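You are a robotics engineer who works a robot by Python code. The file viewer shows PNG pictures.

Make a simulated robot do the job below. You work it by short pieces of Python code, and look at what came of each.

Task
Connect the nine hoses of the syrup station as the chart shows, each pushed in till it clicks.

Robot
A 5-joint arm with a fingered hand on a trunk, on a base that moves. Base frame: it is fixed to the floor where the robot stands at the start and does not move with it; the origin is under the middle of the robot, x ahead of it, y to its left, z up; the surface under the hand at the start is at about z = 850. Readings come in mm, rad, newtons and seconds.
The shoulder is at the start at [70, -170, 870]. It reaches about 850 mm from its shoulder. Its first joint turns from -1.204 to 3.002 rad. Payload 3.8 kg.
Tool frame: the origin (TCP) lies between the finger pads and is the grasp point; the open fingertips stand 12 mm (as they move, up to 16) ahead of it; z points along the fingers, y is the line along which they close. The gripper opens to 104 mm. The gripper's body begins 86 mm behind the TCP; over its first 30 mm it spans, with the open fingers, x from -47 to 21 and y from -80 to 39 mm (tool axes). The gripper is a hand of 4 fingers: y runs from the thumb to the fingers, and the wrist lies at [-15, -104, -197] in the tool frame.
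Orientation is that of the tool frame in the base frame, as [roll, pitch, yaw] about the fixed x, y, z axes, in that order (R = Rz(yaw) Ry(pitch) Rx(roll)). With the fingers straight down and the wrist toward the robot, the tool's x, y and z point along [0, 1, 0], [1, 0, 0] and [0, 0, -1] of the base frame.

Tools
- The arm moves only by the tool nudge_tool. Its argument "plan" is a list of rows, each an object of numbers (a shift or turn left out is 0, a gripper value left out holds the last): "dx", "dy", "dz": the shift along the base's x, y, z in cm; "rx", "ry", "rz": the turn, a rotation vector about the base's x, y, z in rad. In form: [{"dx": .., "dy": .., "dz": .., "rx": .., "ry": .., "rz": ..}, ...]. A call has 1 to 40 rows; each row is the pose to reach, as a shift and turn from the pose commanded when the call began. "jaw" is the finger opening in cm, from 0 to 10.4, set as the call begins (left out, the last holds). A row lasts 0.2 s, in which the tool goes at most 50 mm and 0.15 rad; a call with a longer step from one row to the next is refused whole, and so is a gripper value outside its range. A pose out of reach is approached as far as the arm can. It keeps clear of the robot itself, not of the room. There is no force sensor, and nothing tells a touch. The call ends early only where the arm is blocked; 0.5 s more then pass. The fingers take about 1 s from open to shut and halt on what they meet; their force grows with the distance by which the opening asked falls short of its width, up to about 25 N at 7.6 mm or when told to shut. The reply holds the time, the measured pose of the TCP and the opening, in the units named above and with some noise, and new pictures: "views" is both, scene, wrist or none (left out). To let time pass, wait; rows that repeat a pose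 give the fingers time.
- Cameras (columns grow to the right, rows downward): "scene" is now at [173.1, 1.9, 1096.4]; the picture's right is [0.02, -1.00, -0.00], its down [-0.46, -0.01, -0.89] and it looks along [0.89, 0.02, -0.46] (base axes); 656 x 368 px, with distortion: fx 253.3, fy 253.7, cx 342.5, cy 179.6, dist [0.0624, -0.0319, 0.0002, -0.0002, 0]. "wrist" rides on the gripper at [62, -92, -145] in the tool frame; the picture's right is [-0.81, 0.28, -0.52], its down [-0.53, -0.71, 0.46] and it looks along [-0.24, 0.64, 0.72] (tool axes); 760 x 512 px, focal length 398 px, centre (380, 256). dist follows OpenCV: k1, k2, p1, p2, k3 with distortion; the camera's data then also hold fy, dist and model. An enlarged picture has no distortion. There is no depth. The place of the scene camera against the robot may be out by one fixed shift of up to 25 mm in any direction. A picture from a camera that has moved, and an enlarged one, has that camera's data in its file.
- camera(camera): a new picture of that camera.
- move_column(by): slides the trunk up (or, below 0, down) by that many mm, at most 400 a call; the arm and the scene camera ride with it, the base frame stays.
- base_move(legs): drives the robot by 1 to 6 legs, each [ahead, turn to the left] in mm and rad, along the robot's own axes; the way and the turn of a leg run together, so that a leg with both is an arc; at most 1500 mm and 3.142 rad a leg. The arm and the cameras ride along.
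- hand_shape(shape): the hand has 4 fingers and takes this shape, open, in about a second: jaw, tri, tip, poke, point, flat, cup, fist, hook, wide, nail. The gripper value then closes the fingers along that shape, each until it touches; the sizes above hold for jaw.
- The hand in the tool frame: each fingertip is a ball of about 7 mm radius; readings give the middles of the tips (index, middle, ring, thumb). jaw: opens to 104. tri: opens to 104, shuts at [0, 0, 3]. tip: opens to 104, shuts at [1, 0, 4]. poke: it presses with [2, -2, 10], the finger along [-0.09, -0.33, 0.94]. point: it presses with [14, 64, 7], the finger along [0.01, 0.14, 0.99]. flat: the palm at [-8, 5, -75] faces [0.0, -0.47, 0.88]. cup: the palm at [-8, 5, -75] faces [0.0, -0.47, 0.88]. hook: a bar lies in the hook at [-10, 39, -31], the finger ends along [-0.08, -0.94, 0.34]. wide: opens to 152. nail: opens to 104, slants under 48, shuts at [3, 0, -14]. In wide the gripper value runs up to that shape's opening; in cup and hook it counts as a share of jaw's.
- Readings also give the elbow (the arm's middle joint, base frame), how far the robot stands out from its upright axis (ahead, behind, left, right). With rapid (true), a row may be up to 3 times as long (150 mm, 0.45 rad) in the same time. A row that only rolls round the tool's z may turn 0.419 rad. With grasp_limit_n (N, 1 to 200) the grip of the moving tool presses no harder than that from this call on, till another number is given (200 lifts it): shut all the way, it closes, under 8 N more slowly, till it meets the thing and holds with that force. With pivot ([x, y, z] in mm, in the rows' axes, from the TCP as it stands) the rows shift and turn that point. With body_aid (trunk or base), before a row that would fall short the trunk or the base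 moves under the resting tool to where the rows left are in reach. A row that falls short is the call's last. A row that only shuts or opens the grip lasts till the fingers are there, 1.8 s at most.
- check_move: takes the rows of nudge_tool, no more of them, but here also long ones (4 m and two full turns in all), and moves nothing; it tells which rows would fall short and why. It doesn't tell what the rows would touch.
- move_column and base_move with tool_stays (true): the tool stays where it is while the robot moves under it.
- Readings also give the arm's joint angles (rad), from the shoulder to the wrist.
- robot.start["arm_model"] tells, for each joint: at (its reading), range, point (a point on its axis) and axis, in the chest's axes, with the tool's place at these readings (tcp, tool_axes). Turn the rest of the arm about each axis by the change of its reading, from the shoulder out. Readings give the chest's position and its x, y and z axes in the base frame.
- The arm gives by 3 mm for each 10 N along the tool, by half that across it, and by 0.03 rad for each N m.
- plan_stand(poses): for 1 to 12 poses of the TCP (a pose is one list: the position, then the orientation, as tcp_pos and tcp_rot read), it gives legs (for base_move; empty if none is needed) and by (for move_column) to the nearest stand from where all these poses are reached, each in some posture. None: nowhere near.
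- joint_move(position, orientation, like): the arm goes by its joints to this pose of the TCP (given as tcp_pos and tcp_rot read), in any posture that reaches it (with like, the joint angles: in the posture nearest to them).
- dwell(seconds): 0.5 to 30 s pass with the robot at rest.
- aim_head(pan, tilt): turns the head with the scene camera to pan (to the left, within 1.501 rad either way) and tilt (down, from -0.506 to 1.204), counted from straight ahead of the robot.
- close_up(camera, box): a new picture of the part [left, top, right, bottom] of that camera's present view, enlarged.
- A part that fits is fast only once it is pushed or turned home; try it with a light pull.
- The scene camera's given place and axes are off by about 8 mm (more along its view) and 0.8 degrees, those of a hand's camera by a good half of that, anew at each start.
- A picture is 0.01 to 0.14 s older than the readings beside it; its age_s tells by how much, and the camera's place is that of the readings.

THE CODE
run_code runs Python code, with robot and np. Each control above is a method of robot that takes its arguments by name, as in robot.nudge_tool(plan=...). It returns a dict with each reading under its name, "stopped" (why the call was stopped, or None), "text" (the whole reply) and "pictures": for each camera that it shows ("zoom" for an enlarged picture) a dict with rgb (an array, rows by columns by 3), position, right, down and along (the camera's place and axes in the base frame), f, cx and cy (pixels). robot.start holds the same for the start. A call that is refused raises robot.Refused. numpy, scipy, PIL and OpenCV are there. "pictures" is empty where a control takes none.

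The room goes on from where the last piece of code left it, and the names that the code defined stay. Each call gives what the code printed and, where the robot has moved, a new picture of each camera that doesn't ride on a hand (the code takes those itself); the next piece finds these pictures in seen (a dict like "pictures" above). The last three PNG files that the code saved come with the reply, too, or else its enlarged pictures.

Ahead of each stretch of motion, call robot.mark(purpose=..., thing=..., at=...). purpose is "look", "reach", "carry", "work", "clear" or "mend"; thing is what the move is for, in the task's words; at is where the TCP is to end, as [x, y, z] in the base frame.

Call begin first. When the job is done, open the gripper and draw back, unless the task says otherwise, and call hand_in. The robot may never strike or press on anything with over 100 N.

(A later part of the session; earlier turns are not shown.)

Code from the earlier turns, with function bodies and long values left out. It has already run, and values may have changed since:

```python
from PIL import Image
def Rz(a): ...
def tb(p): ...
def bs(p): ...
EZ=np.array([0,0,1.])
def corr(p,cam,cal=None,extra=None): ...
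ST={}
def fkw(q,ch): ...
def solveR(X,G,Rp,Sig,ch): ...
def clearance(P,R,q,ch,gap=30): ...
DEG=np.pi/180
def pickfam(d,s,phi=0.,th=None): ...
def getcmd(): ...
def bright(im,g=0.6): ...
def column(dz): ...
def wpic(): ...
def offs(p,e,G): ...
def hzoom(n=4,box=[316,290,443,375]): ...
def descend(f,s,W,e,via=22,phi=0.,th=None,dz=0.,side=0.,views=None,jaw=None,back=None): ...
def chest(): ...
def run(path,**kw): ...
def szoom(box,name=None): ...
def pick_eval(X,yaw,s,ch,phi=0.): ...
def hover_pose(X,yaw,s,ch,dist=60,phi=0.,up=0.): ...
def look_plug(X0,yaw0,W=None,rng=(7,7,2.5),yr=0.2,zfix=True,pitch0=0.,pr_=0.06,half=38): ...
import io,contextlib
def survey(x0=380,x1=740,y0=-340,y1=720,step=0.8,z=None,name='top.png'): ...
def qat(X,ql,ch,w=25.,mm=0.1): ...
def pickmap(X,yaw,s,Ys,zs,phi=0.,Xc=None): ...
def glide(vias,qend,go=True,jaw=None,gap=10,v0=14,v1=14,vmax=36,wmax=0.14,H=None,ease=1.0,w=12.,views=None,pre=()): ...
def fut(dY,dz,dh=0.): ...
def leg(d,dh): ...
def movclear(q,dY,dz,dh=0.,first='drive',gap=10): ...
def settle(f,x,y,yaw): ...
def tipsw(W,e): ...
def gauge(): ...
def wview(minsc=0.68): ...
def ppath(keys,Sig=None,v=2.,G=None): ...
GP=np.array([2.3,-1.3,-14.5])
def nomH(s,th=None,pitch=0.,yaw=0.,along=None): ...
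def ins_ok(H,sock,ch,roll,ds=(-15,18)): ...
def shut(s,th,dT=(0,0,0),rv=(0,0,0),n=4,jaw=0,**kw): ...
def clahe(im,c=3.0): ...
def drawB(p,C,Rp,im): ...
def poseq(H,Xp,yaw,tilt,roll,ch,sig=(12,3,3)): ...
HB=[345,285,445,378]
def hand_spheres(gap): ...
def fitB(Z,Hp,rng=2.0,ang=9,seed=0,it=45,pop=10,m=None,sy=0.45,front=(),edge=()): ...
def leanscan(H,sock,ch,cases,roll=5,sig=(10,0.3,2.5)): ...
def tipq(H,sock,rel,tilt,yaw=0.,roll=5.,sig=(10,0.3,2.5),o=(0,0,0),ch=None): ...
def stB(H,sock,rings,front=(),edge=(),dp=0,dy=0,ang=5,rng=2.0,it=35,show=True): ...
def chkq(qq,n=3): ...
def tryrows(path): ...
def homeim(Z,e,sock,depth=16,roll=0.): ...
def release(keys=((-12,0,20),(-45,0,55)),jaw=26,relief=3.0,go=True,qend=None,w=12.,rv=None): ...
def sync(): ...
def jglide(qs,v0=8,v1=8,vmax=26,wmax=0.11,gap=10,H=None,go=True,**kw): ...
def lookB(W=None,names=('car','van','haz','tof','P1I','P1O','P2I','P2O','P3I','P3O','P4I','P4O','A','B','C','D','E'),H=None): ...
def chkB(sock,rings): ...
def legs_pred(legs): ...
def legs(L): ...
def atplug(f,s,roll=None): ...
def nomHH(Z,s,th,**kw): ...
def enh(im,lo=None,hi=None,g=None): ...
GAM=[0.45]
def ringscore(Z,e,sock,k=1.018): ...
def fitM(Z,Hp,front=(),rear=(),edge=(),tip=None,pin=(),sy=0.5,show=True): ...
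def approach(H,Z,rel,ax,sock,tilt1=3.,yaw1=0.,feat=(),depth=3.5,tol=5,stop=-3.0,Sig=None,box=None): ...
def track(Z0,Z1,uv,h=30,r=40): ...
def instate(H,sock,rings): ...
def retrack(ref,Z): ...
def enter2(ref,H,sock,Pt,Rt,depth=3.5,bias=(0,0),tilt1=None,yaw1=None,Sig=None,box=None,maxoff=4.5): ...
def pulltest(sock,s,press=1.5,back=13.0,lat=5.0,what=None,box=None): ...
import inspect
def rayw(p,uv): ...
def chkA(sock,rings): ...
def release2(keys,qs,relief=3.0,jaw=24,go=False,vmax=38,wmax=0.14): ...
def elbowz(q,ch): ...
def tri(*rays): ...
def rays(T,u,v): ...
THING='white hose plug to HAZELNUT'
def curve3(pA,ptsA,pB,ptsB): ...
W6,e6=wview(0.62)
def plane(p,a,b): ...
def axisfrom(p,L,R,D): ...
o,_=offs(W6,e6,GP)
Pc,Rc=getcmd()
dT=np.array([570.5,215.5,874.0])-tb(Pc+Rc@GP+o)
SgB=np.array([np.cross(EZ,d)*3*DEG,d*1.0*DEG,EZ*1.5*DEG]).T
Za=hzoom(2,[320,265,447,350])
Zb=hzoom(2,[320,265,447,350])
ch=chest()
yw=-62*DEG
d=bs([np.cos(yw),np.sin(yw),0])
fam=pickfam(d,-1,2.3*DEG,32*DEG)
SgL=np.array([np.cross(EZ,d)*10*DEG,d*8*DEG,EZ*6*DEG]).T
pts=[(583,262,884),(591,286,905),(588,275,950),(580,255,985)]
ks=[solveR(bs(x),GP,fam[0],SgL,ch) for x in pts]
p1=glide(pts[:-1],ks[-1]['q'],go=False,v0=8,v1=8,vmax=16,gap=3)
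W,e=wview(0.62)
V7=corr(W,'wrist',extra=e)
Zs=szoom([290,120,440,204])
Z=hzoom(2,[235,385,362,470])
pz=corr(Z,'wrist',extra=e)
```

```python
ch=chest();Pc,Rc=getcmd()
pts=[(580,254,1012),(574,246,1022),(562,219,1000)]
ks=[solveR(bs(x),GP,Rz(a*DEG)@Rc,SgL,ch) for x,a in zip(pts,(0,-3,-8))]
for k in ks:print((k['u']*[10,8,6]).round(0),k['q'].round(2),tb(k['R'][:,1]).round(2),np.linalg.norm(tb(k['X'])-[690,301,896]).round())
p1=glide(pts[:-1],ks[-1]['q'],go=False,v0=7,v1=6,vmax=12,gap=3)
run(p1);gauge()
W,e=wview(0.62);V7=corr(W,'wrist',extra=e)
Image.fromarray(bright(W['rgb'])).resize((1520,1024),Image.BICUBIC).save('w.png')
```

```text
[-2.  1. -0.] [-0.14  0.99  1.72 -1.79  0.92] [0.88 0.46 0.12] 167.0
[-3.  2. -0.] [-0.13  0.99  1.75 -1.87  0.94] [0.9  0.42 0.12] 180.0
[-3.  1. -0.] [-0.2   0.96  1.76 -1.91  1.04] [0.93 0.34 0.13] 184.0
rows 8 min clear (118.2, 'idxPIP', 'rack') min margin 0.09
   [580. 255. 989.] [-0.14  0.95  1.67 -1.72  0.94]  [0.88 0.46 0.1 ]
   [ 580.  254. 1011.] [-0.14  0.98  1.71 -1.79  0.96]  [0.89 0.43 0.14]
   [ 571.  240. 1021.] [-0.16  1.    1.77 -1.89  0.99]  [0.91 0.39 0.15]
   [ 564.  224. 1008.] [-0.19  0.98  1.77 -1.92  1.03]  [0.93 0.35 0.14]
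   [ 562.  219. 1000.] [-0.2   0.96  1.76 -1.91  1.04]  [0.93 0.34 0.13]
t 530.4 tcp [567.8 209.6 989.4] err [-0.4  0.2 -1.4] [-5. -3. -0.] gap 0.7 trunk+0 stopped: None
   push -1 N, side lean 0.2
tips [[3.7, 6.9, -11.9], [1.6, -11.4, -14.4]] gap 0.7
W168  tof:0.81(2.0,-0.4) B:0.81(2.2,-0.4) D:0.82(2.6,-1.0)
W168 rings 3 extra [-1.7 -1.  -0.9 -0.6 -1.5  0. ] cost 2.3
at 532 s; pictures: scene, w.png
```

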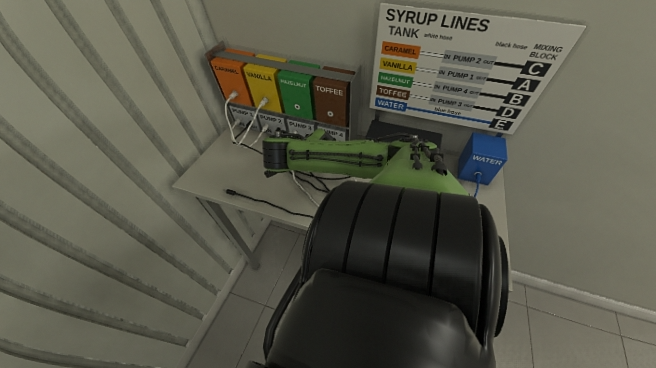

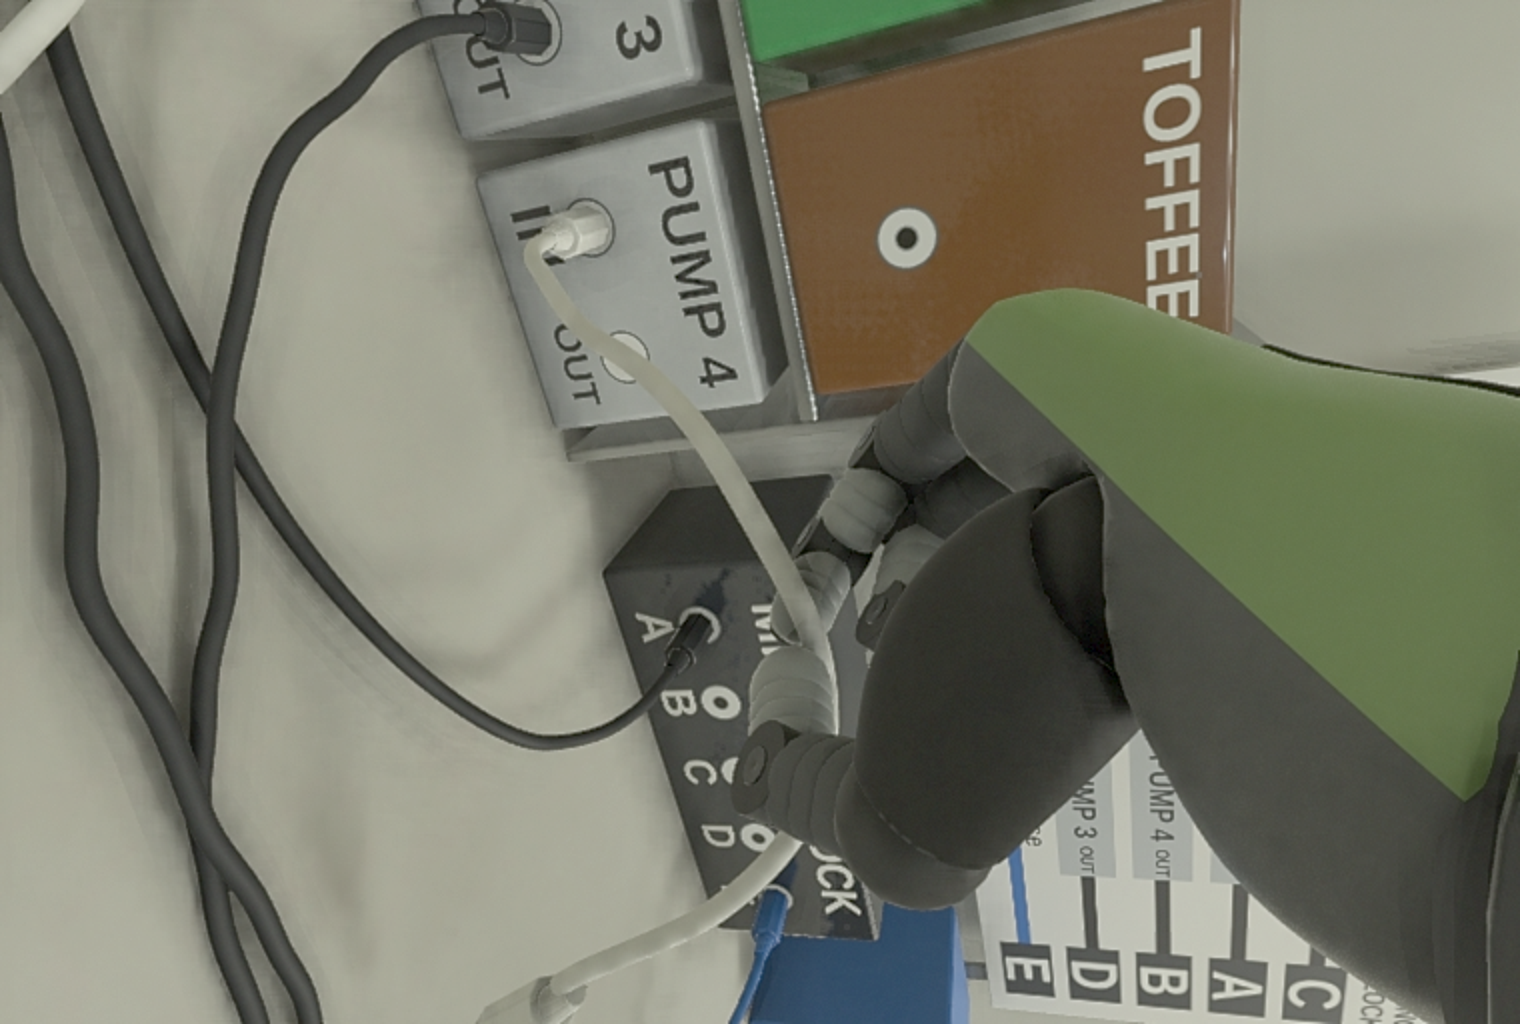

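```python
Z=hzoom(2,[225,427,352,512]);pz=corr(Z,'wrist',extra=e);Image.fromarray(enh(Z['rgb'])).save('w.png')
for uv in [(262,505),(280,493),(320,477),(360,455),(395,425)]:
    o_,d_=rayw(V7,uv);print(uv,[tb(o_+d_*(z-o_[2])/d_[2]).round(0).tolist() for z in (890,905,920,935,950,970)],'depths',[round((z-o_[2])/d_[2]*(d_@V7['along'])) for z in (890,905,920,935,950,970)])
for uv in [(100,400),(130,460),(150,500),(200,330),(270,370)]:
    o_,d_=rayw(V7,uv);print('black',uv,tb(o_+d_*(855-o_[2])/d_[2]).round(0))
T=survey()
```

```text
(262, 505) [[556.0, 93.0, 890.0], [544.0, 114.0, 905.0], [531.0, 135.0, 920.0], [519.0, 156.0, 935.0], [507.0, 177.0, 950.0], [490.0, 205.0, 970.0]] depths [242, 218, 195, 171, 148, 116]
(280, 493) [[572.0, 81.0, 890.0], [558.0, 103.0, 905.0], [544.0, 125.0, 920.0], [530.0, 148.0, 935.0], [516.0, 170.0, 950.0], [498.0, 199.0, 970.0]] depths [260, 235, 210, 184, 159, 125]
(320, 477) [[614.0, 40.0, 890.0], [596.0, 66.0, 905.0], [578.0, 93.0, 920.0], [560.0, 119.0, 935.0], [542.0, 145.0, 950.0], [518.0, 180.0, 970.0]] depths [312, 282, 252, 221, 191, 150]
(360, 455) [[680.0, -17.0, 890.0], [655.0, 15.0, 905.0], [631.0, 47.0, 920.0], [607.0, 78.0, 935.0], [582.0, 110.0, 950.0], [550.0, 152.0, 970.0]] depths [392, 354, 316, 278, 239, 188]
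(395, 425) [[782.0, -88.0, 890.0], [747.0, -49.0, 905.0], [713.0, -11.0, 920.0], [679.0, 28.0, 935.0], [644.0, 67.0, 950.0], [598.0, 118.0, 970.0]] depths [508, 459, 409, 360, 310, 244]
black (100, 400) [531. 201. 855.]
black (130, 460) [528. 164. 855.]
black (150, 500) [526. 136. 855.]
black (200, 330) [601. 191. 855.]
black (270, 370) [646. 119. 855.]
survey rings 3 [-0.7 -2.  -1.6  0.6 -0.3  0.3] pixel->table: X=740-0.8*v, Y=720-0.8*u
at 533 s; pictures: w.png, top.png
```

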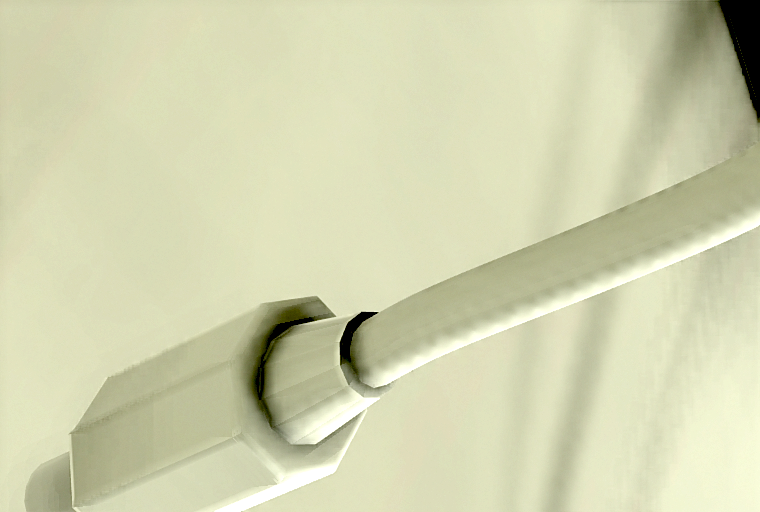

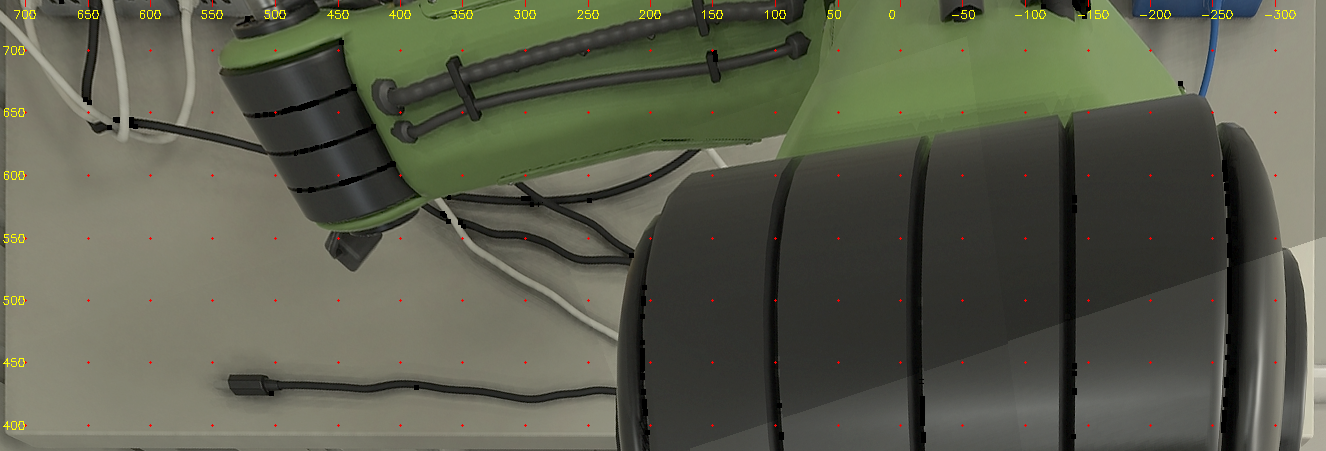

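```python
ch=chest();Pc,Rc=getcmd()
yw=-68*DEG;d=bs([np.cos(yw),np.sin(yw),0]);fam=pickfam(d,-1,2.3*DEG,32*DEG)
k=solveR(bs([572,208,880]),GP,*fam,ch);print((k['u']*[3,1,1.5]).round(1),k['q'].round(2))
p1=glide([(580,214,988),(584,211,950),(578,208,910)],k['q'],go=False,v0=8,v1=7,vmax=14,gap=3)
robot.mark(purpose='mend',thing='white hose of PUMP 4, to lay its plug on free table',at=[float(v) for v in k['P']])
run(p1);gauge()
W,e=wview(0.62);V7=corr(W,'wrist',extra=e)
Image.fromarray(bright(W['rgb'])).resize((1520,1024),Image.BICUBIC).save('w.png')
```

```text
[ 0.7 -0.1 -0. ] [-0.24  0.83  1.49 -1.48  1.13]
rows 11 min clear (25.8, 'thDist', 'table') min margin 0.15
   [566. 218. 999.] [-0.2   0.97  1.74 -1.9   1.04]  [0.93 0.34 0.13]
   [582. 213. 981.] [-0.22  0.96  1.67 -1.81  1.06]  [0.93 0.34 0.13]
   [584. 211. 955.] [-0.23  0.93  1.62 -1.73  1.08]  [0.93 0.35 0.11]
   [582. 209. 929.] [-0.24  0.9   1.58 -1.64  1.1 ]  [0.93 0.36 0.09]
   [577. 208. 904.] [-0.24  0.86  1.53 -1.56  1.11]  [0.93 0.37 0.06]
   [573. 208. 882.] [-0.24  0.83  1.49 -1.49  1.12]  [0.93 0.37 0.04]
t 535.8 tcp [578.6 199.1 867.7] err [ 1.3 -0.8 -1.2] [-3. -3. -2.] gap 0.0 trunk+0 stopped: None
   push 0 N, side lean 0.0
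tips [[3.3, 6.0, -13.6], [3.1, -10.5, -13.6]] gap 0.0
W170  tof:0.81(0.0,0.4) P4O:0.81(0.2,0.6) C:0.63(-0.2,1.2) D:0.82(0.4,0.4)
W170 rings 4 extra [ 0.6  0.4  0.2 -0.3  0.  -0.4] cost 4.5
at 536 s; pictures: scene, w.png
```

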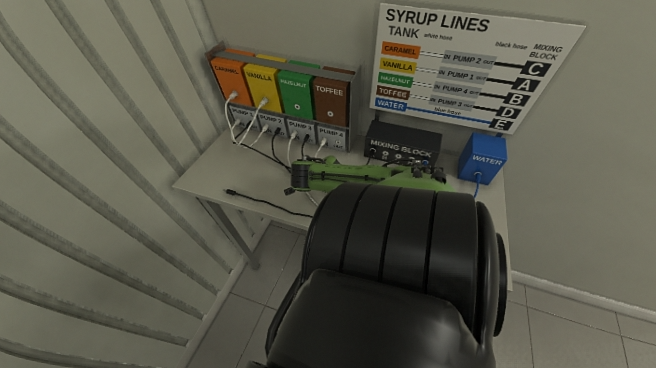

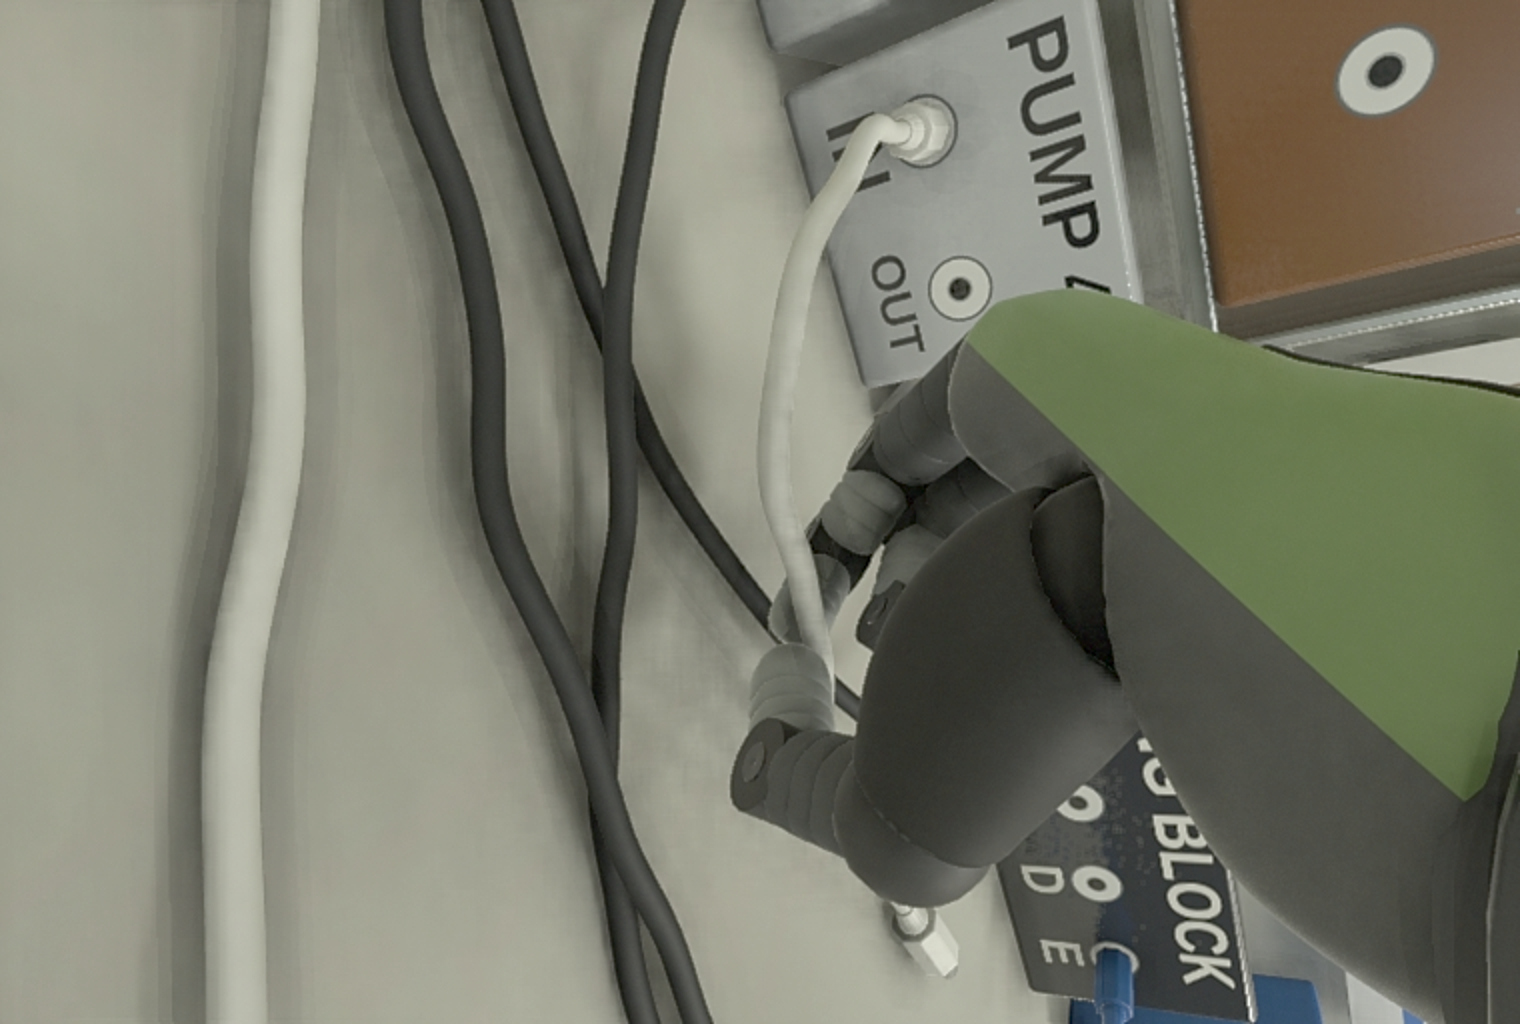

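```python
for uv in [(452,456),(464,472),(475,486)]:
    o_,d_=rayw(V7,uv);print(uv,tb(o_+d_*(858-o_[2])/d_[2]).round(0))
o_,d_=rayw(V7,(464,472));X=tb(o_+d_*(858-o_[2])/d_[2])
for yw in (-60,-75,-90):print(yw,pick_eval(X,yw*DEG,-1,chest(),2.3*DEG))
pickmap(X,-72*DEG,-1,range(-180,101,40),range(1330,1481,30),phi=2.3*DEG)
```

```text
(452, 456) [620.  78. 858.]
(464, 472) [629.  54. 858.]
(475, 486) [638.  30. 858.]
-60 {'cost': np.float64(1.319527326768741), 'th': np.float64(37.3), 'dev': array([-2.3,  0.7,  0.7]), 'q': array([-0.76,  1.01,  1.5 , -1.15,  1.41]), 'cl': (2.9, 'thDist', 'table')}
-75 {'cost': np.float64(15.243957846227913), 'th': np.float64(45.4), 'dev': array([-10.5,   1.7,   0.8]), 'q': array([-0.49,  0.89,  1.35, -1.43,  1.23]), 'cl': (1.9, 'thDist', 'table')}
-90 {'cost': np.float64(27.56122650368612), 'th': np.float64(49.8), 'dev': array([-14.8,   1.8,   0.2]), 'q': array([-0.24,  0.82,  1.1 , -1.59,  1.16]), 'cl': (1.4, 'thDist', 'table')}
      -180 -140 -100  -60  -20   20   60  100
 1330  4.5    .    .    .    .    .    .    .
 1360  0.4  4.4    .    .    .    .    .    .
 1390  0.9  0.1  2.2  5.7  8.7  8.9    .    .
 1420  6.7  2.0  0.2  0.1  0.4  0.3  0.2    .
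 1450    .    .  5.8  3.4  2.5  3.0  5.3    .
 1480    .    .    .    .    .    .    .    .
at 536 s; pictures: none, as the robot has not moved
```

```python
dY,dz=122,56;chn=fut(dY,dz);ch=chest()
print(pick_eval([629,54],-69*DEG,-1,chn,2.3*DEG),ins_ok(nomH(-1,35*DEG,pitch=-5*DEG),'haz',chn,0))
hv,fin=hover_pose([625,60],-69*DEG,-1,chn,dist=0,phi=2.3*DEG,up=60);print(hv['q'].round(2),fin['q'].round(2))
qw=qat([615,85,985],hv['q']+[0,0,0.1,-0.2,0],chn);P,R=fkw(qw,ch);print('wait',qw.round(2),tb(P+R@GP).round(0),clearance(P,R,qw,ch,26),tb(R[:,2]).round(2),tb(R[:,1]).round(2))
pth=release(keys=((0,2,22),(8,-30,58)),qend=qw,relief=0,go=False,jaw=26)
```

```text
{'cost': np.float64(3.9158559117283662), 'th': np.float64(33.5), 'dev': array([ 1.5, -1.4, -1.9]), 'q': array([-0.84,  0.88,  1.27, -0.92,  1.57]), 'cl': (4.4, 'thDist', 'table')} {'roll': 5, 'q3': 1.12, 'm': 0.38, 'cl': (-0.7, 'ringPIP', 'rack')}
[-1.16  1.1   1.56 -1.    1.9 ] [-0.83  0.88  1.29 -0.94  1.57]
wait [-1.05  1.11  1.72 -1.59  1.85] [616. -37. 928.] (58.0, 'idxDIP', 'bootE') [ 0.43 -0.61 -0.66] [0.9  0.28 0.32]
rows 9 min clear (58.0, 'idxDIP', 'bootE') min margin 0.10
   [572. 208. 880.] [-0.24  0.83  1.49 -1.48  1.13] theta 13 [0.93 0.37 0.04] (25.4, 'thDist', 'table')
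   [572. 209. 886.] [-0.25  0.84  1.51 -1.49  1.14] theta 14 [0.93 0.37 0.05] (31.1, 'thDist', 'table')
   [572. 210. 905.] [-0.29  0.88  1.58 -1.54  1.18] theta 16 [0.92 0.38 0.09] (48.6, 'thDist', 'table')
   [576. 194. 930.] [-0.36  0.94  1.67 -1.61  1.24] theta 19 [0.92 0.38 0.14] (71.7, 'thDist', 'table')
   [583. 163. 938.] [-0.48  1.    1.72 -1.65  1.33] theta 21 [0.91 0.36 0.19] (77.7, 'thIP', 'table')
   [590. 129. 938.] [-0.59  1.04  1.75 -1.66  1.43] theta 23 [0.91 0.35 0.23] (70.4, 'idxDIP', 'bootA')
   [596.  96. 937.] [-0.7   1.07  1.76 -1.66  1.53] theta 24 [0.9  0.34 0.26] (62.6, 'idxDIP', 'bootA')
   [602.  62. 936.] [-0.8   1.09  1.76 -1.66  1.62] theta 25 [0.9  0.33 0.28] (67.9, 'idxDIP', 'bootA')
   [607.  28. 934.] [-0.9   1.11  1.76 -1.64  1.71] theta 26 [0.9  0.32 0.3 ] (67.2, 'thIP', 'table')
   [612.  -6. 931.] [-0.98  1.11  1.74 -1.62  1.79] theta 26 [0.9  0.3  0.31] (63.6, 'thIP', 'table')
   [615. -30. 928.] [-1.04  1.11  1.73 -1.59  1.84] theta 26 [0.9  0.29 0.32] (60.7, 'thIP', 'table')
   [616. -37. 928.] [-1.05  1.11  1.72 -1.59  1.85] theta 25 [0.9  0.28 0.32] (58.0, 'idxDIP', 'bootE')
every row is in reach
at 536 s; pictures: scene
```

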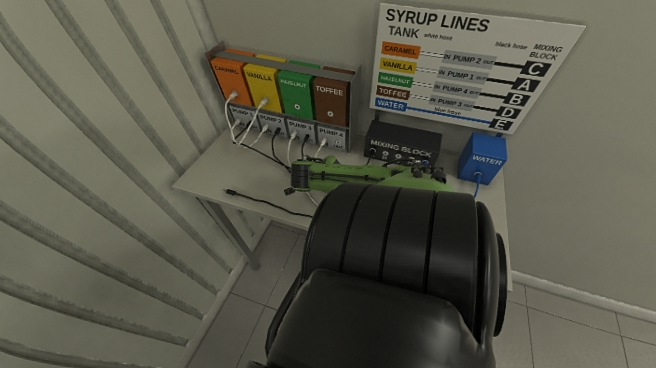

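```python
qw=qat([608,66,930],np.array([-0.8,1.09,1.7,-1.5,1.55]),ch)
with contextlib.redirect_stdout(io.StringIO()) as so:pth=release(keys=((0,2,22),(8,-30,55)),qend=qw,relief=0,go=False,jaw=26)
print(so.getvalue()[-330:])
robot.mark(purpose='reach',thing=THING,at=[float(v) for v in pth[-1]['P']])
run(pth,jaw=26)
W,e=wview(0.62);V7=corr(W,'wrist',extra=e)
Image.fromarray(bright(W['rgb'])).resize((1520,1024),Image.BICUBIC).save('w.png')
```

```text
600.  98. 933.] [-0.73  1.09  1.75 -1.58  1.47] theta 26 [0.88 0.43 0.21] (56.1, 'idxDIP', 'bootA')
   [607.  72. 930.] [-0.81  1.11  1.75 -1.57  1.53] theta 26 [0.88 0.43 0.21] (54.5, 'idxDIP', 'bootA')
   [608.  66. 930.] [-0.83  1.11  1.74 -1.56  1.54] theta 26 [0.88 0.43 0.21] (55.7, 'idxDIP', 'bootA')
every row is in reach

t 538.8 tcp [615.7  55.1 921.6] err [-0.4 -1.7  0.1] [ 4. -1.  3.] gap 26.3 trunk+0 stopped: None
   push -0 N, side lean -0.1
W171  B:0.80(1.0,-0.8) C:0.80(1.0,-1.0)
W171 rings 2 extra [ 0.  -0.6 -0.4 -0.6 -0.6  0.9] cost 0.4
at 539 s; pictures: scene, w.png
```

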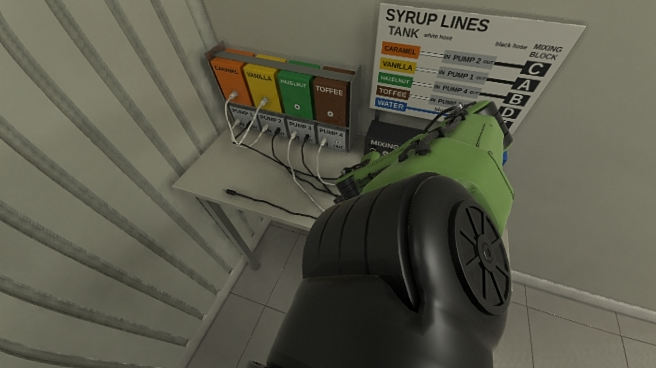

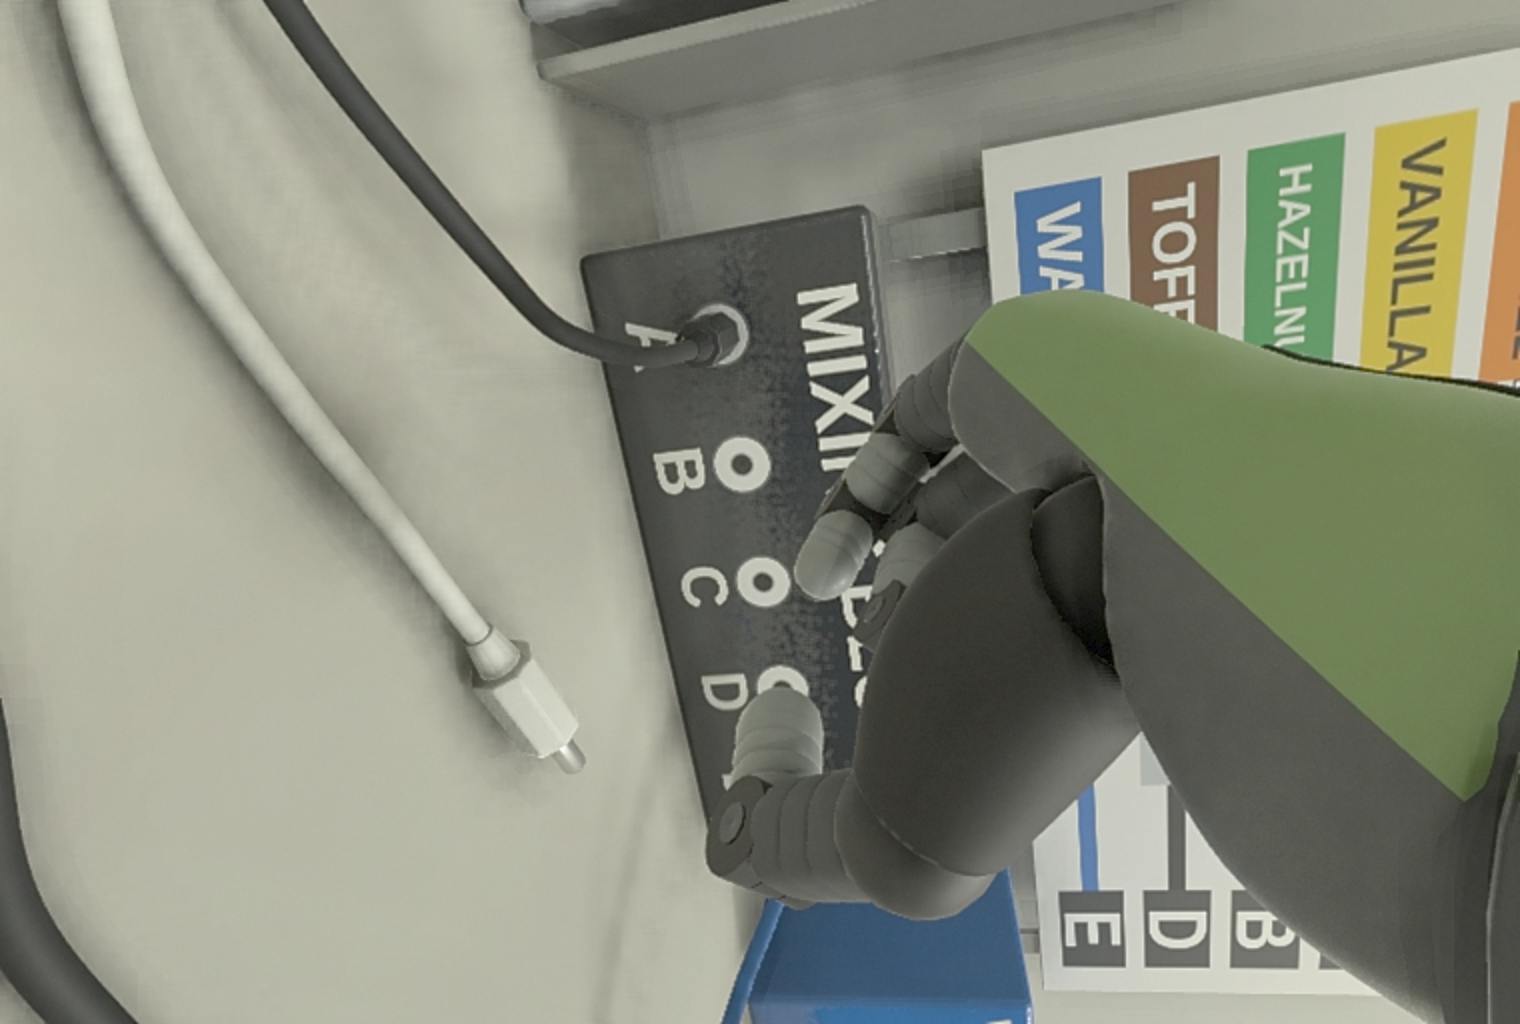

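```python
o_,d_=rayw(V7,(264,352));X=tb(o_+d_*(858-o_[2])/d_[2]);o2,d2=rayw(V7,(287,382));X2=tb(o2+d2*(858-o2[2])/d2[2]);yw=np.arctan2(*(X2-X)[[1,0]]);print(X,yw/DEG)
f=look_plug(X,yw,W=W,rng=(4,4,2));Image.fromarray(f['im']).save('w.png')
print(pick_eval(f['X'],f['yaw'],-1,chest(),2.3*DEG))
for dY,dz in ((0,15),(0,30),(0,45),(60,45),(120,45),(120,56),(140,50)):print(dY,dz,pick_eval(f['X'],f['yaw'],-1,fut(dY,dz),2.3*DEG))
```

```text
[618.899  46.907 858.   ] -64.69433929978206
W172  B:0.80(1.0,-0.8) C:0.80(1.0,-1.0)
W172 rings 2 extra [ 0.  -0.6 -0.4 -0.6 -0.6  0.9] cost 0.4
plug at [616.8  49.8 859.1] yaw -70.7 pitch 5.1 roll 16.0 score 1.03
{'cost': np.float64(10.04150064329545), 'th': np.float64(43.0), 'dev': array([-8.1,  1.5,  1. ]), 'q': array([-0.6 ,  0.91,  1.46, -1.39,  1.3 ]), 'cl': (2.1, 'thDist', 'table')}
0 15 {'cost': np.float64(4.3374494813950335), 'th': np.float64(40.0), 'dev': array([-5.1,  1.1,  0.8]), 'q': array([-0.59,  0.89,  1.42, -1.32,  1.32]), 'cl': (2.6, 'thDist', 'table')}
0 30 {'cost': np.float64(0.9848376110808216), 'th': np.float64(37.3), 'dev': array([-2.3,  0.6,  0.4]), 'q': array([-0.57,  0.87,  1.37, -1.25,  1.34]), 'cl': (3.0, 'thDist', 'table')}
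0 45 {'cost': np.float64(0.008250523932151978), 'th': np.float64(34.8), 'dev': array([ 0.2, -0.1, -0. ]), 'q': array([-0.55,  0.85,  1.31, -1.18,  1.35]), 'cl': (3.6, 'thDist', 'table')}
60 45 {'cost': np.float64(0.006672173358562881), 'th': np.float64(35.1), 'dev': array([-0.1,  0.1,  0.1]), 'q': array([-0.73,  0.88,  1.36, -1.11,  1.49]), 'cl': (3.5, 'thDist', 'table')}
120 45 {'cost': np.float64(1.2805032043891549), 'th': np.float64(34.4), 'dev': array([ 0.6, -0.7, -0.9]), 'q': array([-0.89,  0.89,  1.37, -1.01,  1.62]), 'cl': (3.9, 'thDist', 'table')}
120 56 {'cost': np.float64(3.030482940156844), 'th': np.float64(33.7), 'dev': array([ 1.3, -1.2, -1.6]), 'q': array([-0.85,  0.87,  1.32, -0.98,  1.59]), 'cl': (4.3, 'thDist', 'table')}
140 50 None
at 539 s; pictures: w.png
```

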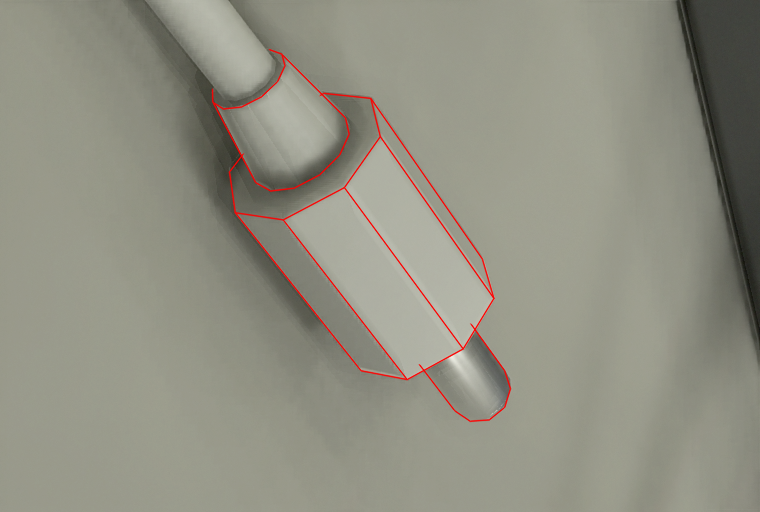

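```python
for dY in (110,125,140):print(dY,leanscan(nomH(-1,37*DEG,pitch=-6*DEG),'haz',fut(dY,46),[(-10,6),(3,6),(17,10),(22,10)],roll=0))
column(46);sync()
f=look_plug([616.8,49.8],-70.7*DEG,rng=(3,3,2),yr=0.08,pitch0=0.05)
settle(f,*(f['X'][:2]*0.5+np.array([616.8,49.8])*0.5),-70.5*DEG)
robot.mark(purpose='reach',thing=THING,at=[float(v) for v in f['C']])
th,r=descend(f,-1,f['W'],f['e'],via=20,phi=2.3*DEG,th=37*DEG,dz=1.0,side=0,jaw=23)
W,e=atplug(f,-1)
```

```text
110 r -2 y-0.0 q3 1.36 m 0.48 cl 33 | r  0 y-0.0 q3 1.29 m 0.53 cl 20 | r -1 y-0.0 q3 1.25 m 0.62 cl  9 | r -1 y-0.0 q3 1.22 m 0.63 cl  4
125 r -6 y-0.2 q3 1.39 m 0.34 cl 33 | r -4 y-0.1 q3 1.32 m 0.41 cl 20 | r -4 y-0.1 q3 1.28 m 0.52 cl  9 | r -4 y-0.0 q3 1.26 m 0.54 cl  4
140 none | none | r -7 y-0.2 q3 1.31 m 0.40 cl  8 | r -7 y-0.1 q3 1.29 m 0.42 cl  4
t 539.9 chest z 1417.7 tcp [615.7  55.3 966.2] tcp-cmd (array([-0.1, -1.6, -0.8]), array([ 0., -1.,  3.])) None
cmd drift [-0.4 -0.9 -0.3]
W173  B:0.81(2.2,0.6) C:0.79(2.4,0.4) D:0.84(2.6,0.6)
W173 rings 3 extra [ 0.2 -0.1 -1.4 -1.2 -1.3 -0.1] cost 1.5
plug at [615.3  50.7 859.9] yaw -70.3 pitch 4.8 roll 16.1 score 1.25
theta 35.6 dev [ 1.4 -0.3 -0.3] off [ 0.8 -1.5  0. ] q [-0.54  0.84  1.32 -1.2   1.33]
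rows 7 min clear (4.6, 'thDist', 'table') min margin 0.35
t 541.8 tcp [617.6  48.1 849.8] err [-0.6 -0.2  0.7] [-5. -4. -3.] gap 22.6 trunk+0 stopped: None
   push -0 N, side lean -0.1
W174 
W174 rings 0 extra [ 0.5 -0.9 -0.2 -0.   0.1 -0.1] cost 0.0
tips rel plug (along,left,z): [[-7.3, 18.9, 1.4], [-8.0, -18.5, 2.2]]
tips [[2.7, 18.5, -13.5], [1.8, -18.8, -15.4]] gap 22.6
at 542 s; pictures: scene, w.png
```

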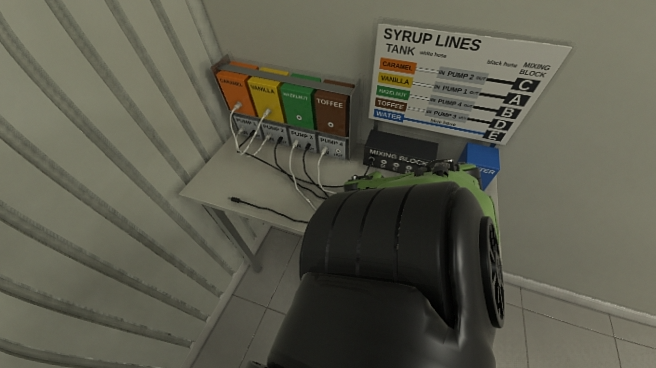

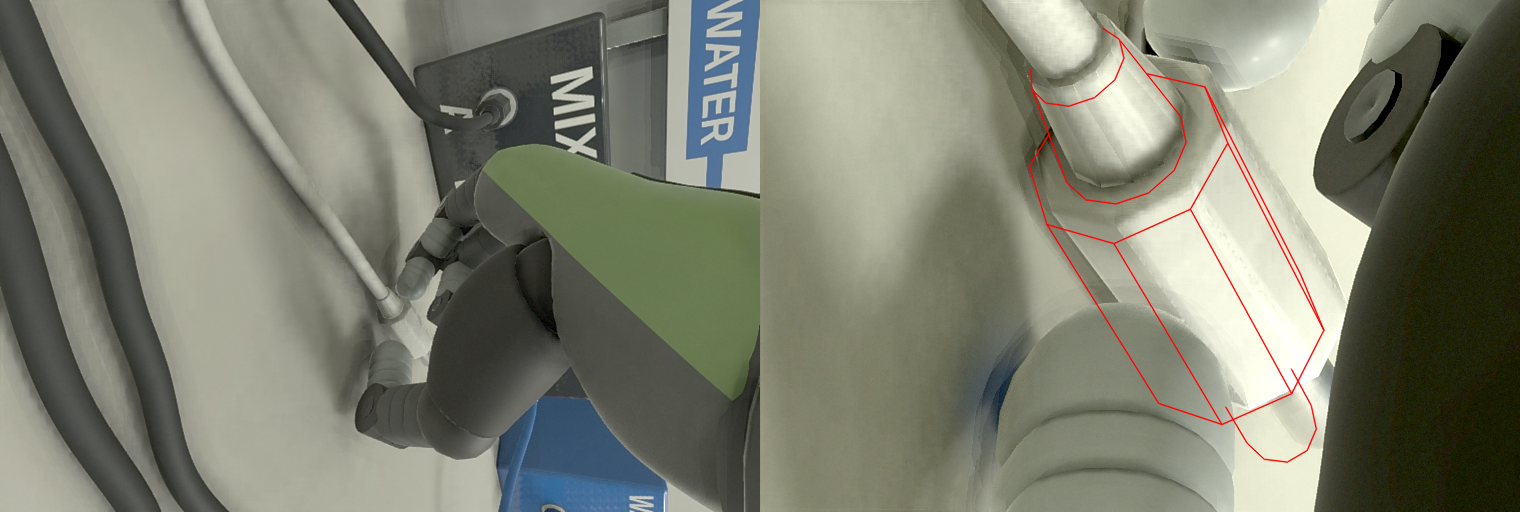

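```python
Z=shut(-1,th,dT=(0.3,0,-1.1))
GAM[0]=1.0
Image.fromarray(np.hstack([bright(wpic()['rgb']),enh(Z['rgb'])])).save('w.png')
```

```text
u [ 0.3 -0.  -0. ]
t 543.1 tcp [617.8  48.5 847.8] err [-0.6  0.2 -0.1] [-2. -3. -1.] gap 10.5 trunk+0 stopped: None
   push 3 N, side lean -0.1
tips [[4.0, 12.1, -14.5], [2.6, -11.8, -16.1]] gap 10.5
at 543 s; pictures: scene, w.png
```

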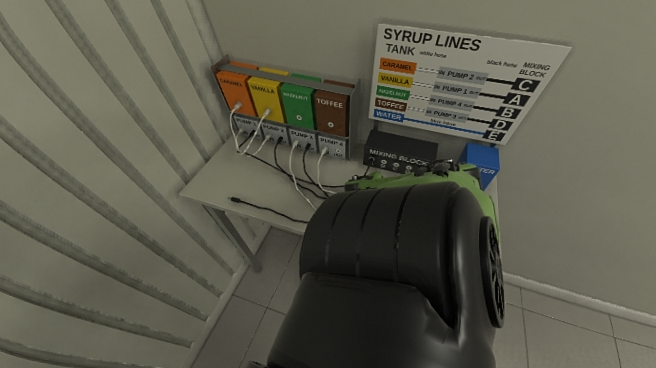

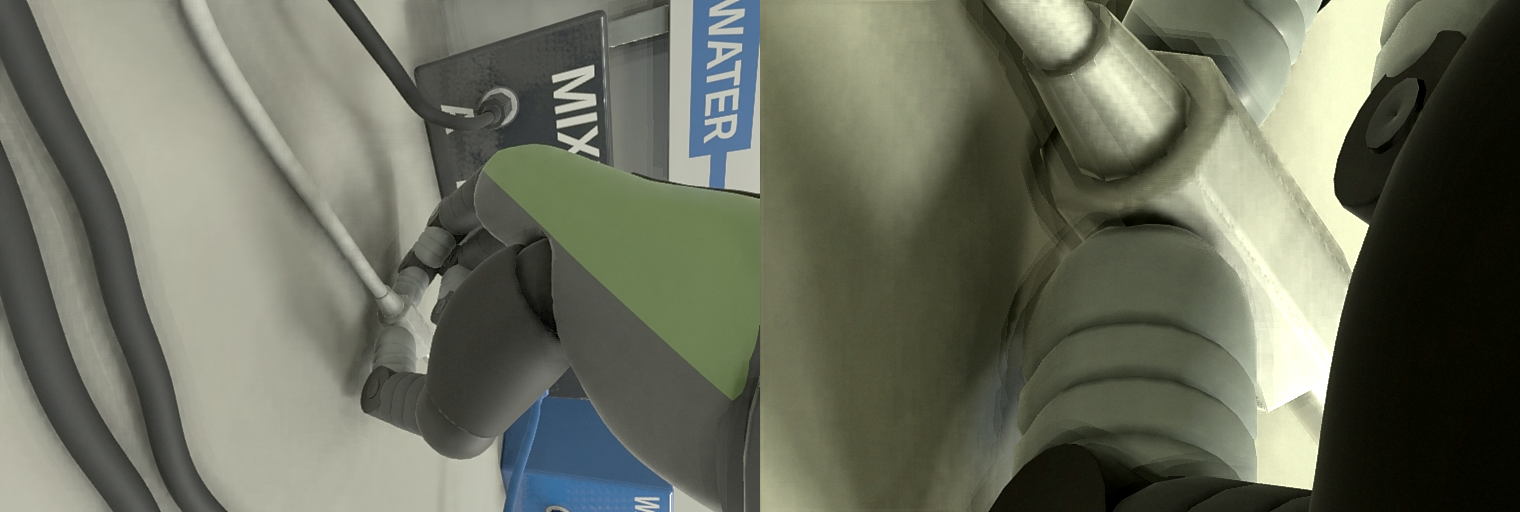

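```python
H=fitM(Z,nomHH(Z,-1,th,pitch=-6*DEG),front=[(507,410),(549,388)],rear=[(452,57),(440,180),(476,108)],edge=[(505,137),(570,240),(480,250),(530,335)],pin=[(535,418),(553,441)])
Image.fromarray(H['im']).save('w.png')
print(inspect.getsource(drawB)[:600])
```

```text
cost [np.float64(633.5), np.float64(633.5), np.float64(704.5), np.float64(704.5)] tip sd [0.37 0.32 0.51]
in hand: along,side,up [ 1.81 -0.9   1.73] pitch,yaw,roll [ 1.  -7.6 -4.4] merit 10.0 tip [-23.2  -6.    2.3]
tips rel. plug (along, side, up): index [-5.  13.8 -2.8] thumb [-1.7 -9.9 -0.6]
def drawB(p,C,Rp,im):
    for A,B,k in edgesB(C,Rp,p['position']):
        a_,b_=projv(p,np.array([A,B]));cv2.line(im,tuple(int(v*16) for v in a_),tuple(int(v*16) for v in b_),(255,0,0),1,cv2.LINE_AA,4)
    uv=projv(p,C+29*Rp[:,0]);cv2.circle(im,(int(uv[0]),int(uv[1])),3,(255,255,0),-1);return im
at 543 s; pictures: w.png
```

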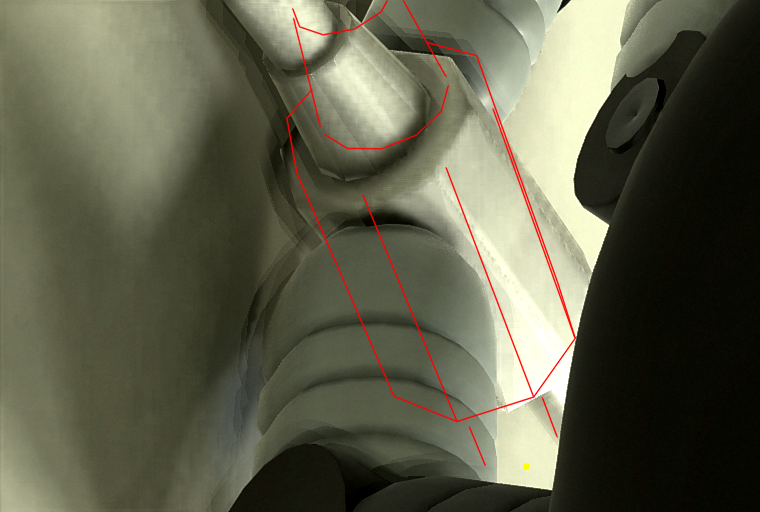

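```python
Z=hzoom(3,HB)
Hb=fitB(Z,nomHH(Z,-1,th,pitch=-10*DEG,yaw=0),ang=10,rng=2.5,it=40,front=[(507,410)],edge=[(505,137),(570,240)])
a=Hb['im'];b=clahe(Z['rgb']) if 'clahe' in globals() else enh(Z['rgb'])
if b.ndim==2:b=np.dstack([b]*3)
Image.fromarray(np.hstack([a,b])).save('w.png')
```

```text
others [(9.5, [-27.6, -2.0, -0.2]), (9.4, [-27.5, -2.0, -0.3]), (9.4, [-27.6, -1.9, -0.1]), (9.2, [-27.6, -0.9, 0.8])]
in hand: along,side,up [3.92 0.39 1.6 ] pitch,yaw,roll [-8.3 -2.1 -9.5] merit 9.5 tip [-27.6  -2.   -0.2]
tips rel. plug (along, side, up): index [-6.1 12.8 -1.7] thumb [ -4.7 -11.1   0.2]
at 543 s; pictures: w.png
```

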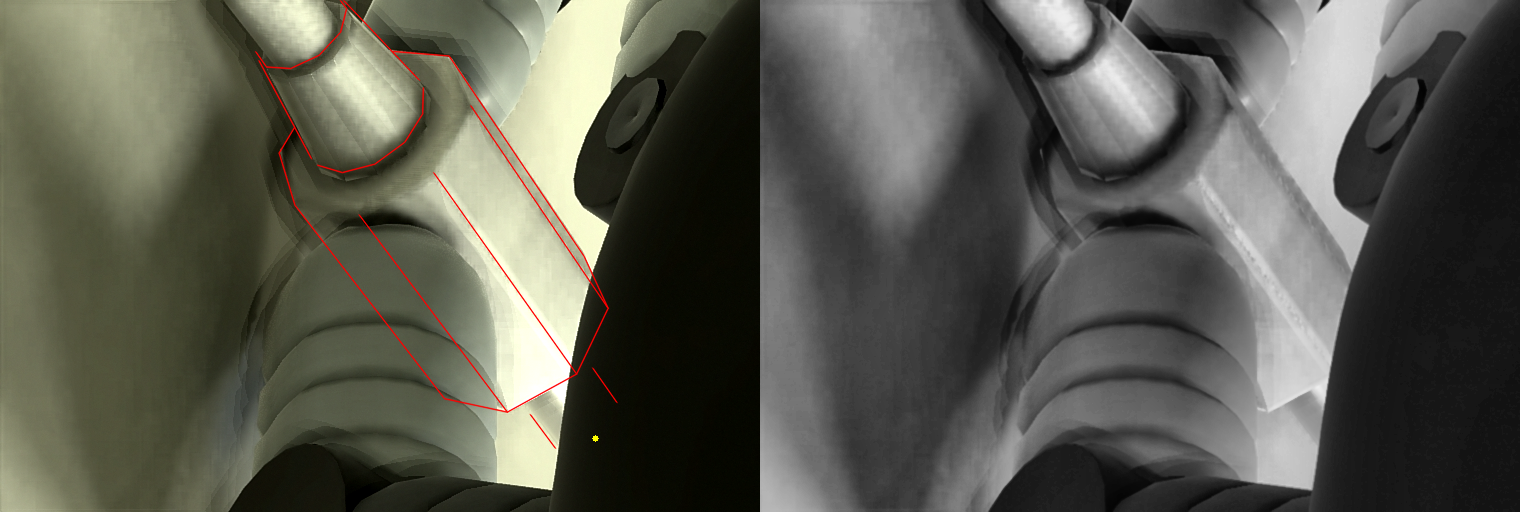

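```python
H=Hb;ch=chest();chn=fut(112,0)
ql=poseq(H,[590,85,935],-55,10,0,ch,sig=(10,6,8))
print(movclear(ql['q'],112,0))
p1=glide([(612,60,885)],ql['q'],go=False,H=H,v0=8,v1=10,vmax=22,wmax=0.10)
robot.mark(purpose='carry',thing=THING,at=[float(v) for v in fkw(ql['q'],chn)[0]])
r=run(p1);gauge()
if r is not None and ST['gap']>6.5:
    leg(112,0);sync();gauge()
    Z=lookB(H=H,names=())
```

```text
[590, 85, 935] roll 3 tilt 10 yaw -55 [-0.89  1.13  1.73 -1.24  1.47] m 0.26 (69.6, 'idxDIP', 'bootA')
(69.0, 'idxDIP', 'bootA')
rows 6 min clear (20.0, 'thDist', 'table') min margin 0.26
   [614.  58. 863.] [-0.56  0.86  1.33 -1.19  1.34] [ 0.3  -0.94  0.14] [0.94 0.34 0.04]
   [611.  62. 893.] [-0.7   0.95  1.5  -1.21  1.39] [ 0.4  -0.9   0.16] [0.89 0.45 0.05]
   [598.  77. 924.] [-0.84  1.07  1.67 -1.24  1.45] [ 0.52 -0.83  0.18] [0.82 0.57 0.05]
   [590.  85. 935.] [-0.89  1.13  1.73 -1.24  1.47] [ 0.57 -0.8   0.18] [0.79 0.62 0.04]
t 545.5 tcp [598.4  77.1 925.2] err [ 0.3 -0.6  0.1] [-3. -2. -5.] gap 9.3 trunk+0 stopped: None
   push -0 N, side lean -0.1
tips [[3.0, 11.0, -12.7], [2.6, -11.8, -16.1]] gap 9.3
t 547.4 base [-17.27   42.307   0.002] tcp [598.9 186.  924.5] tcp-cmd (array([ 0.6,  0.1, -0.8]), array([ 1., -1., -3.])) gap 9.2 None
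cmd drift [-0.3  0.4  0.1]
tips [[3.0, 11.0, -12.7], [2.6, -11.8, -16.1]] gap 9.2
at 547 s; pictures: scene, w.png
```

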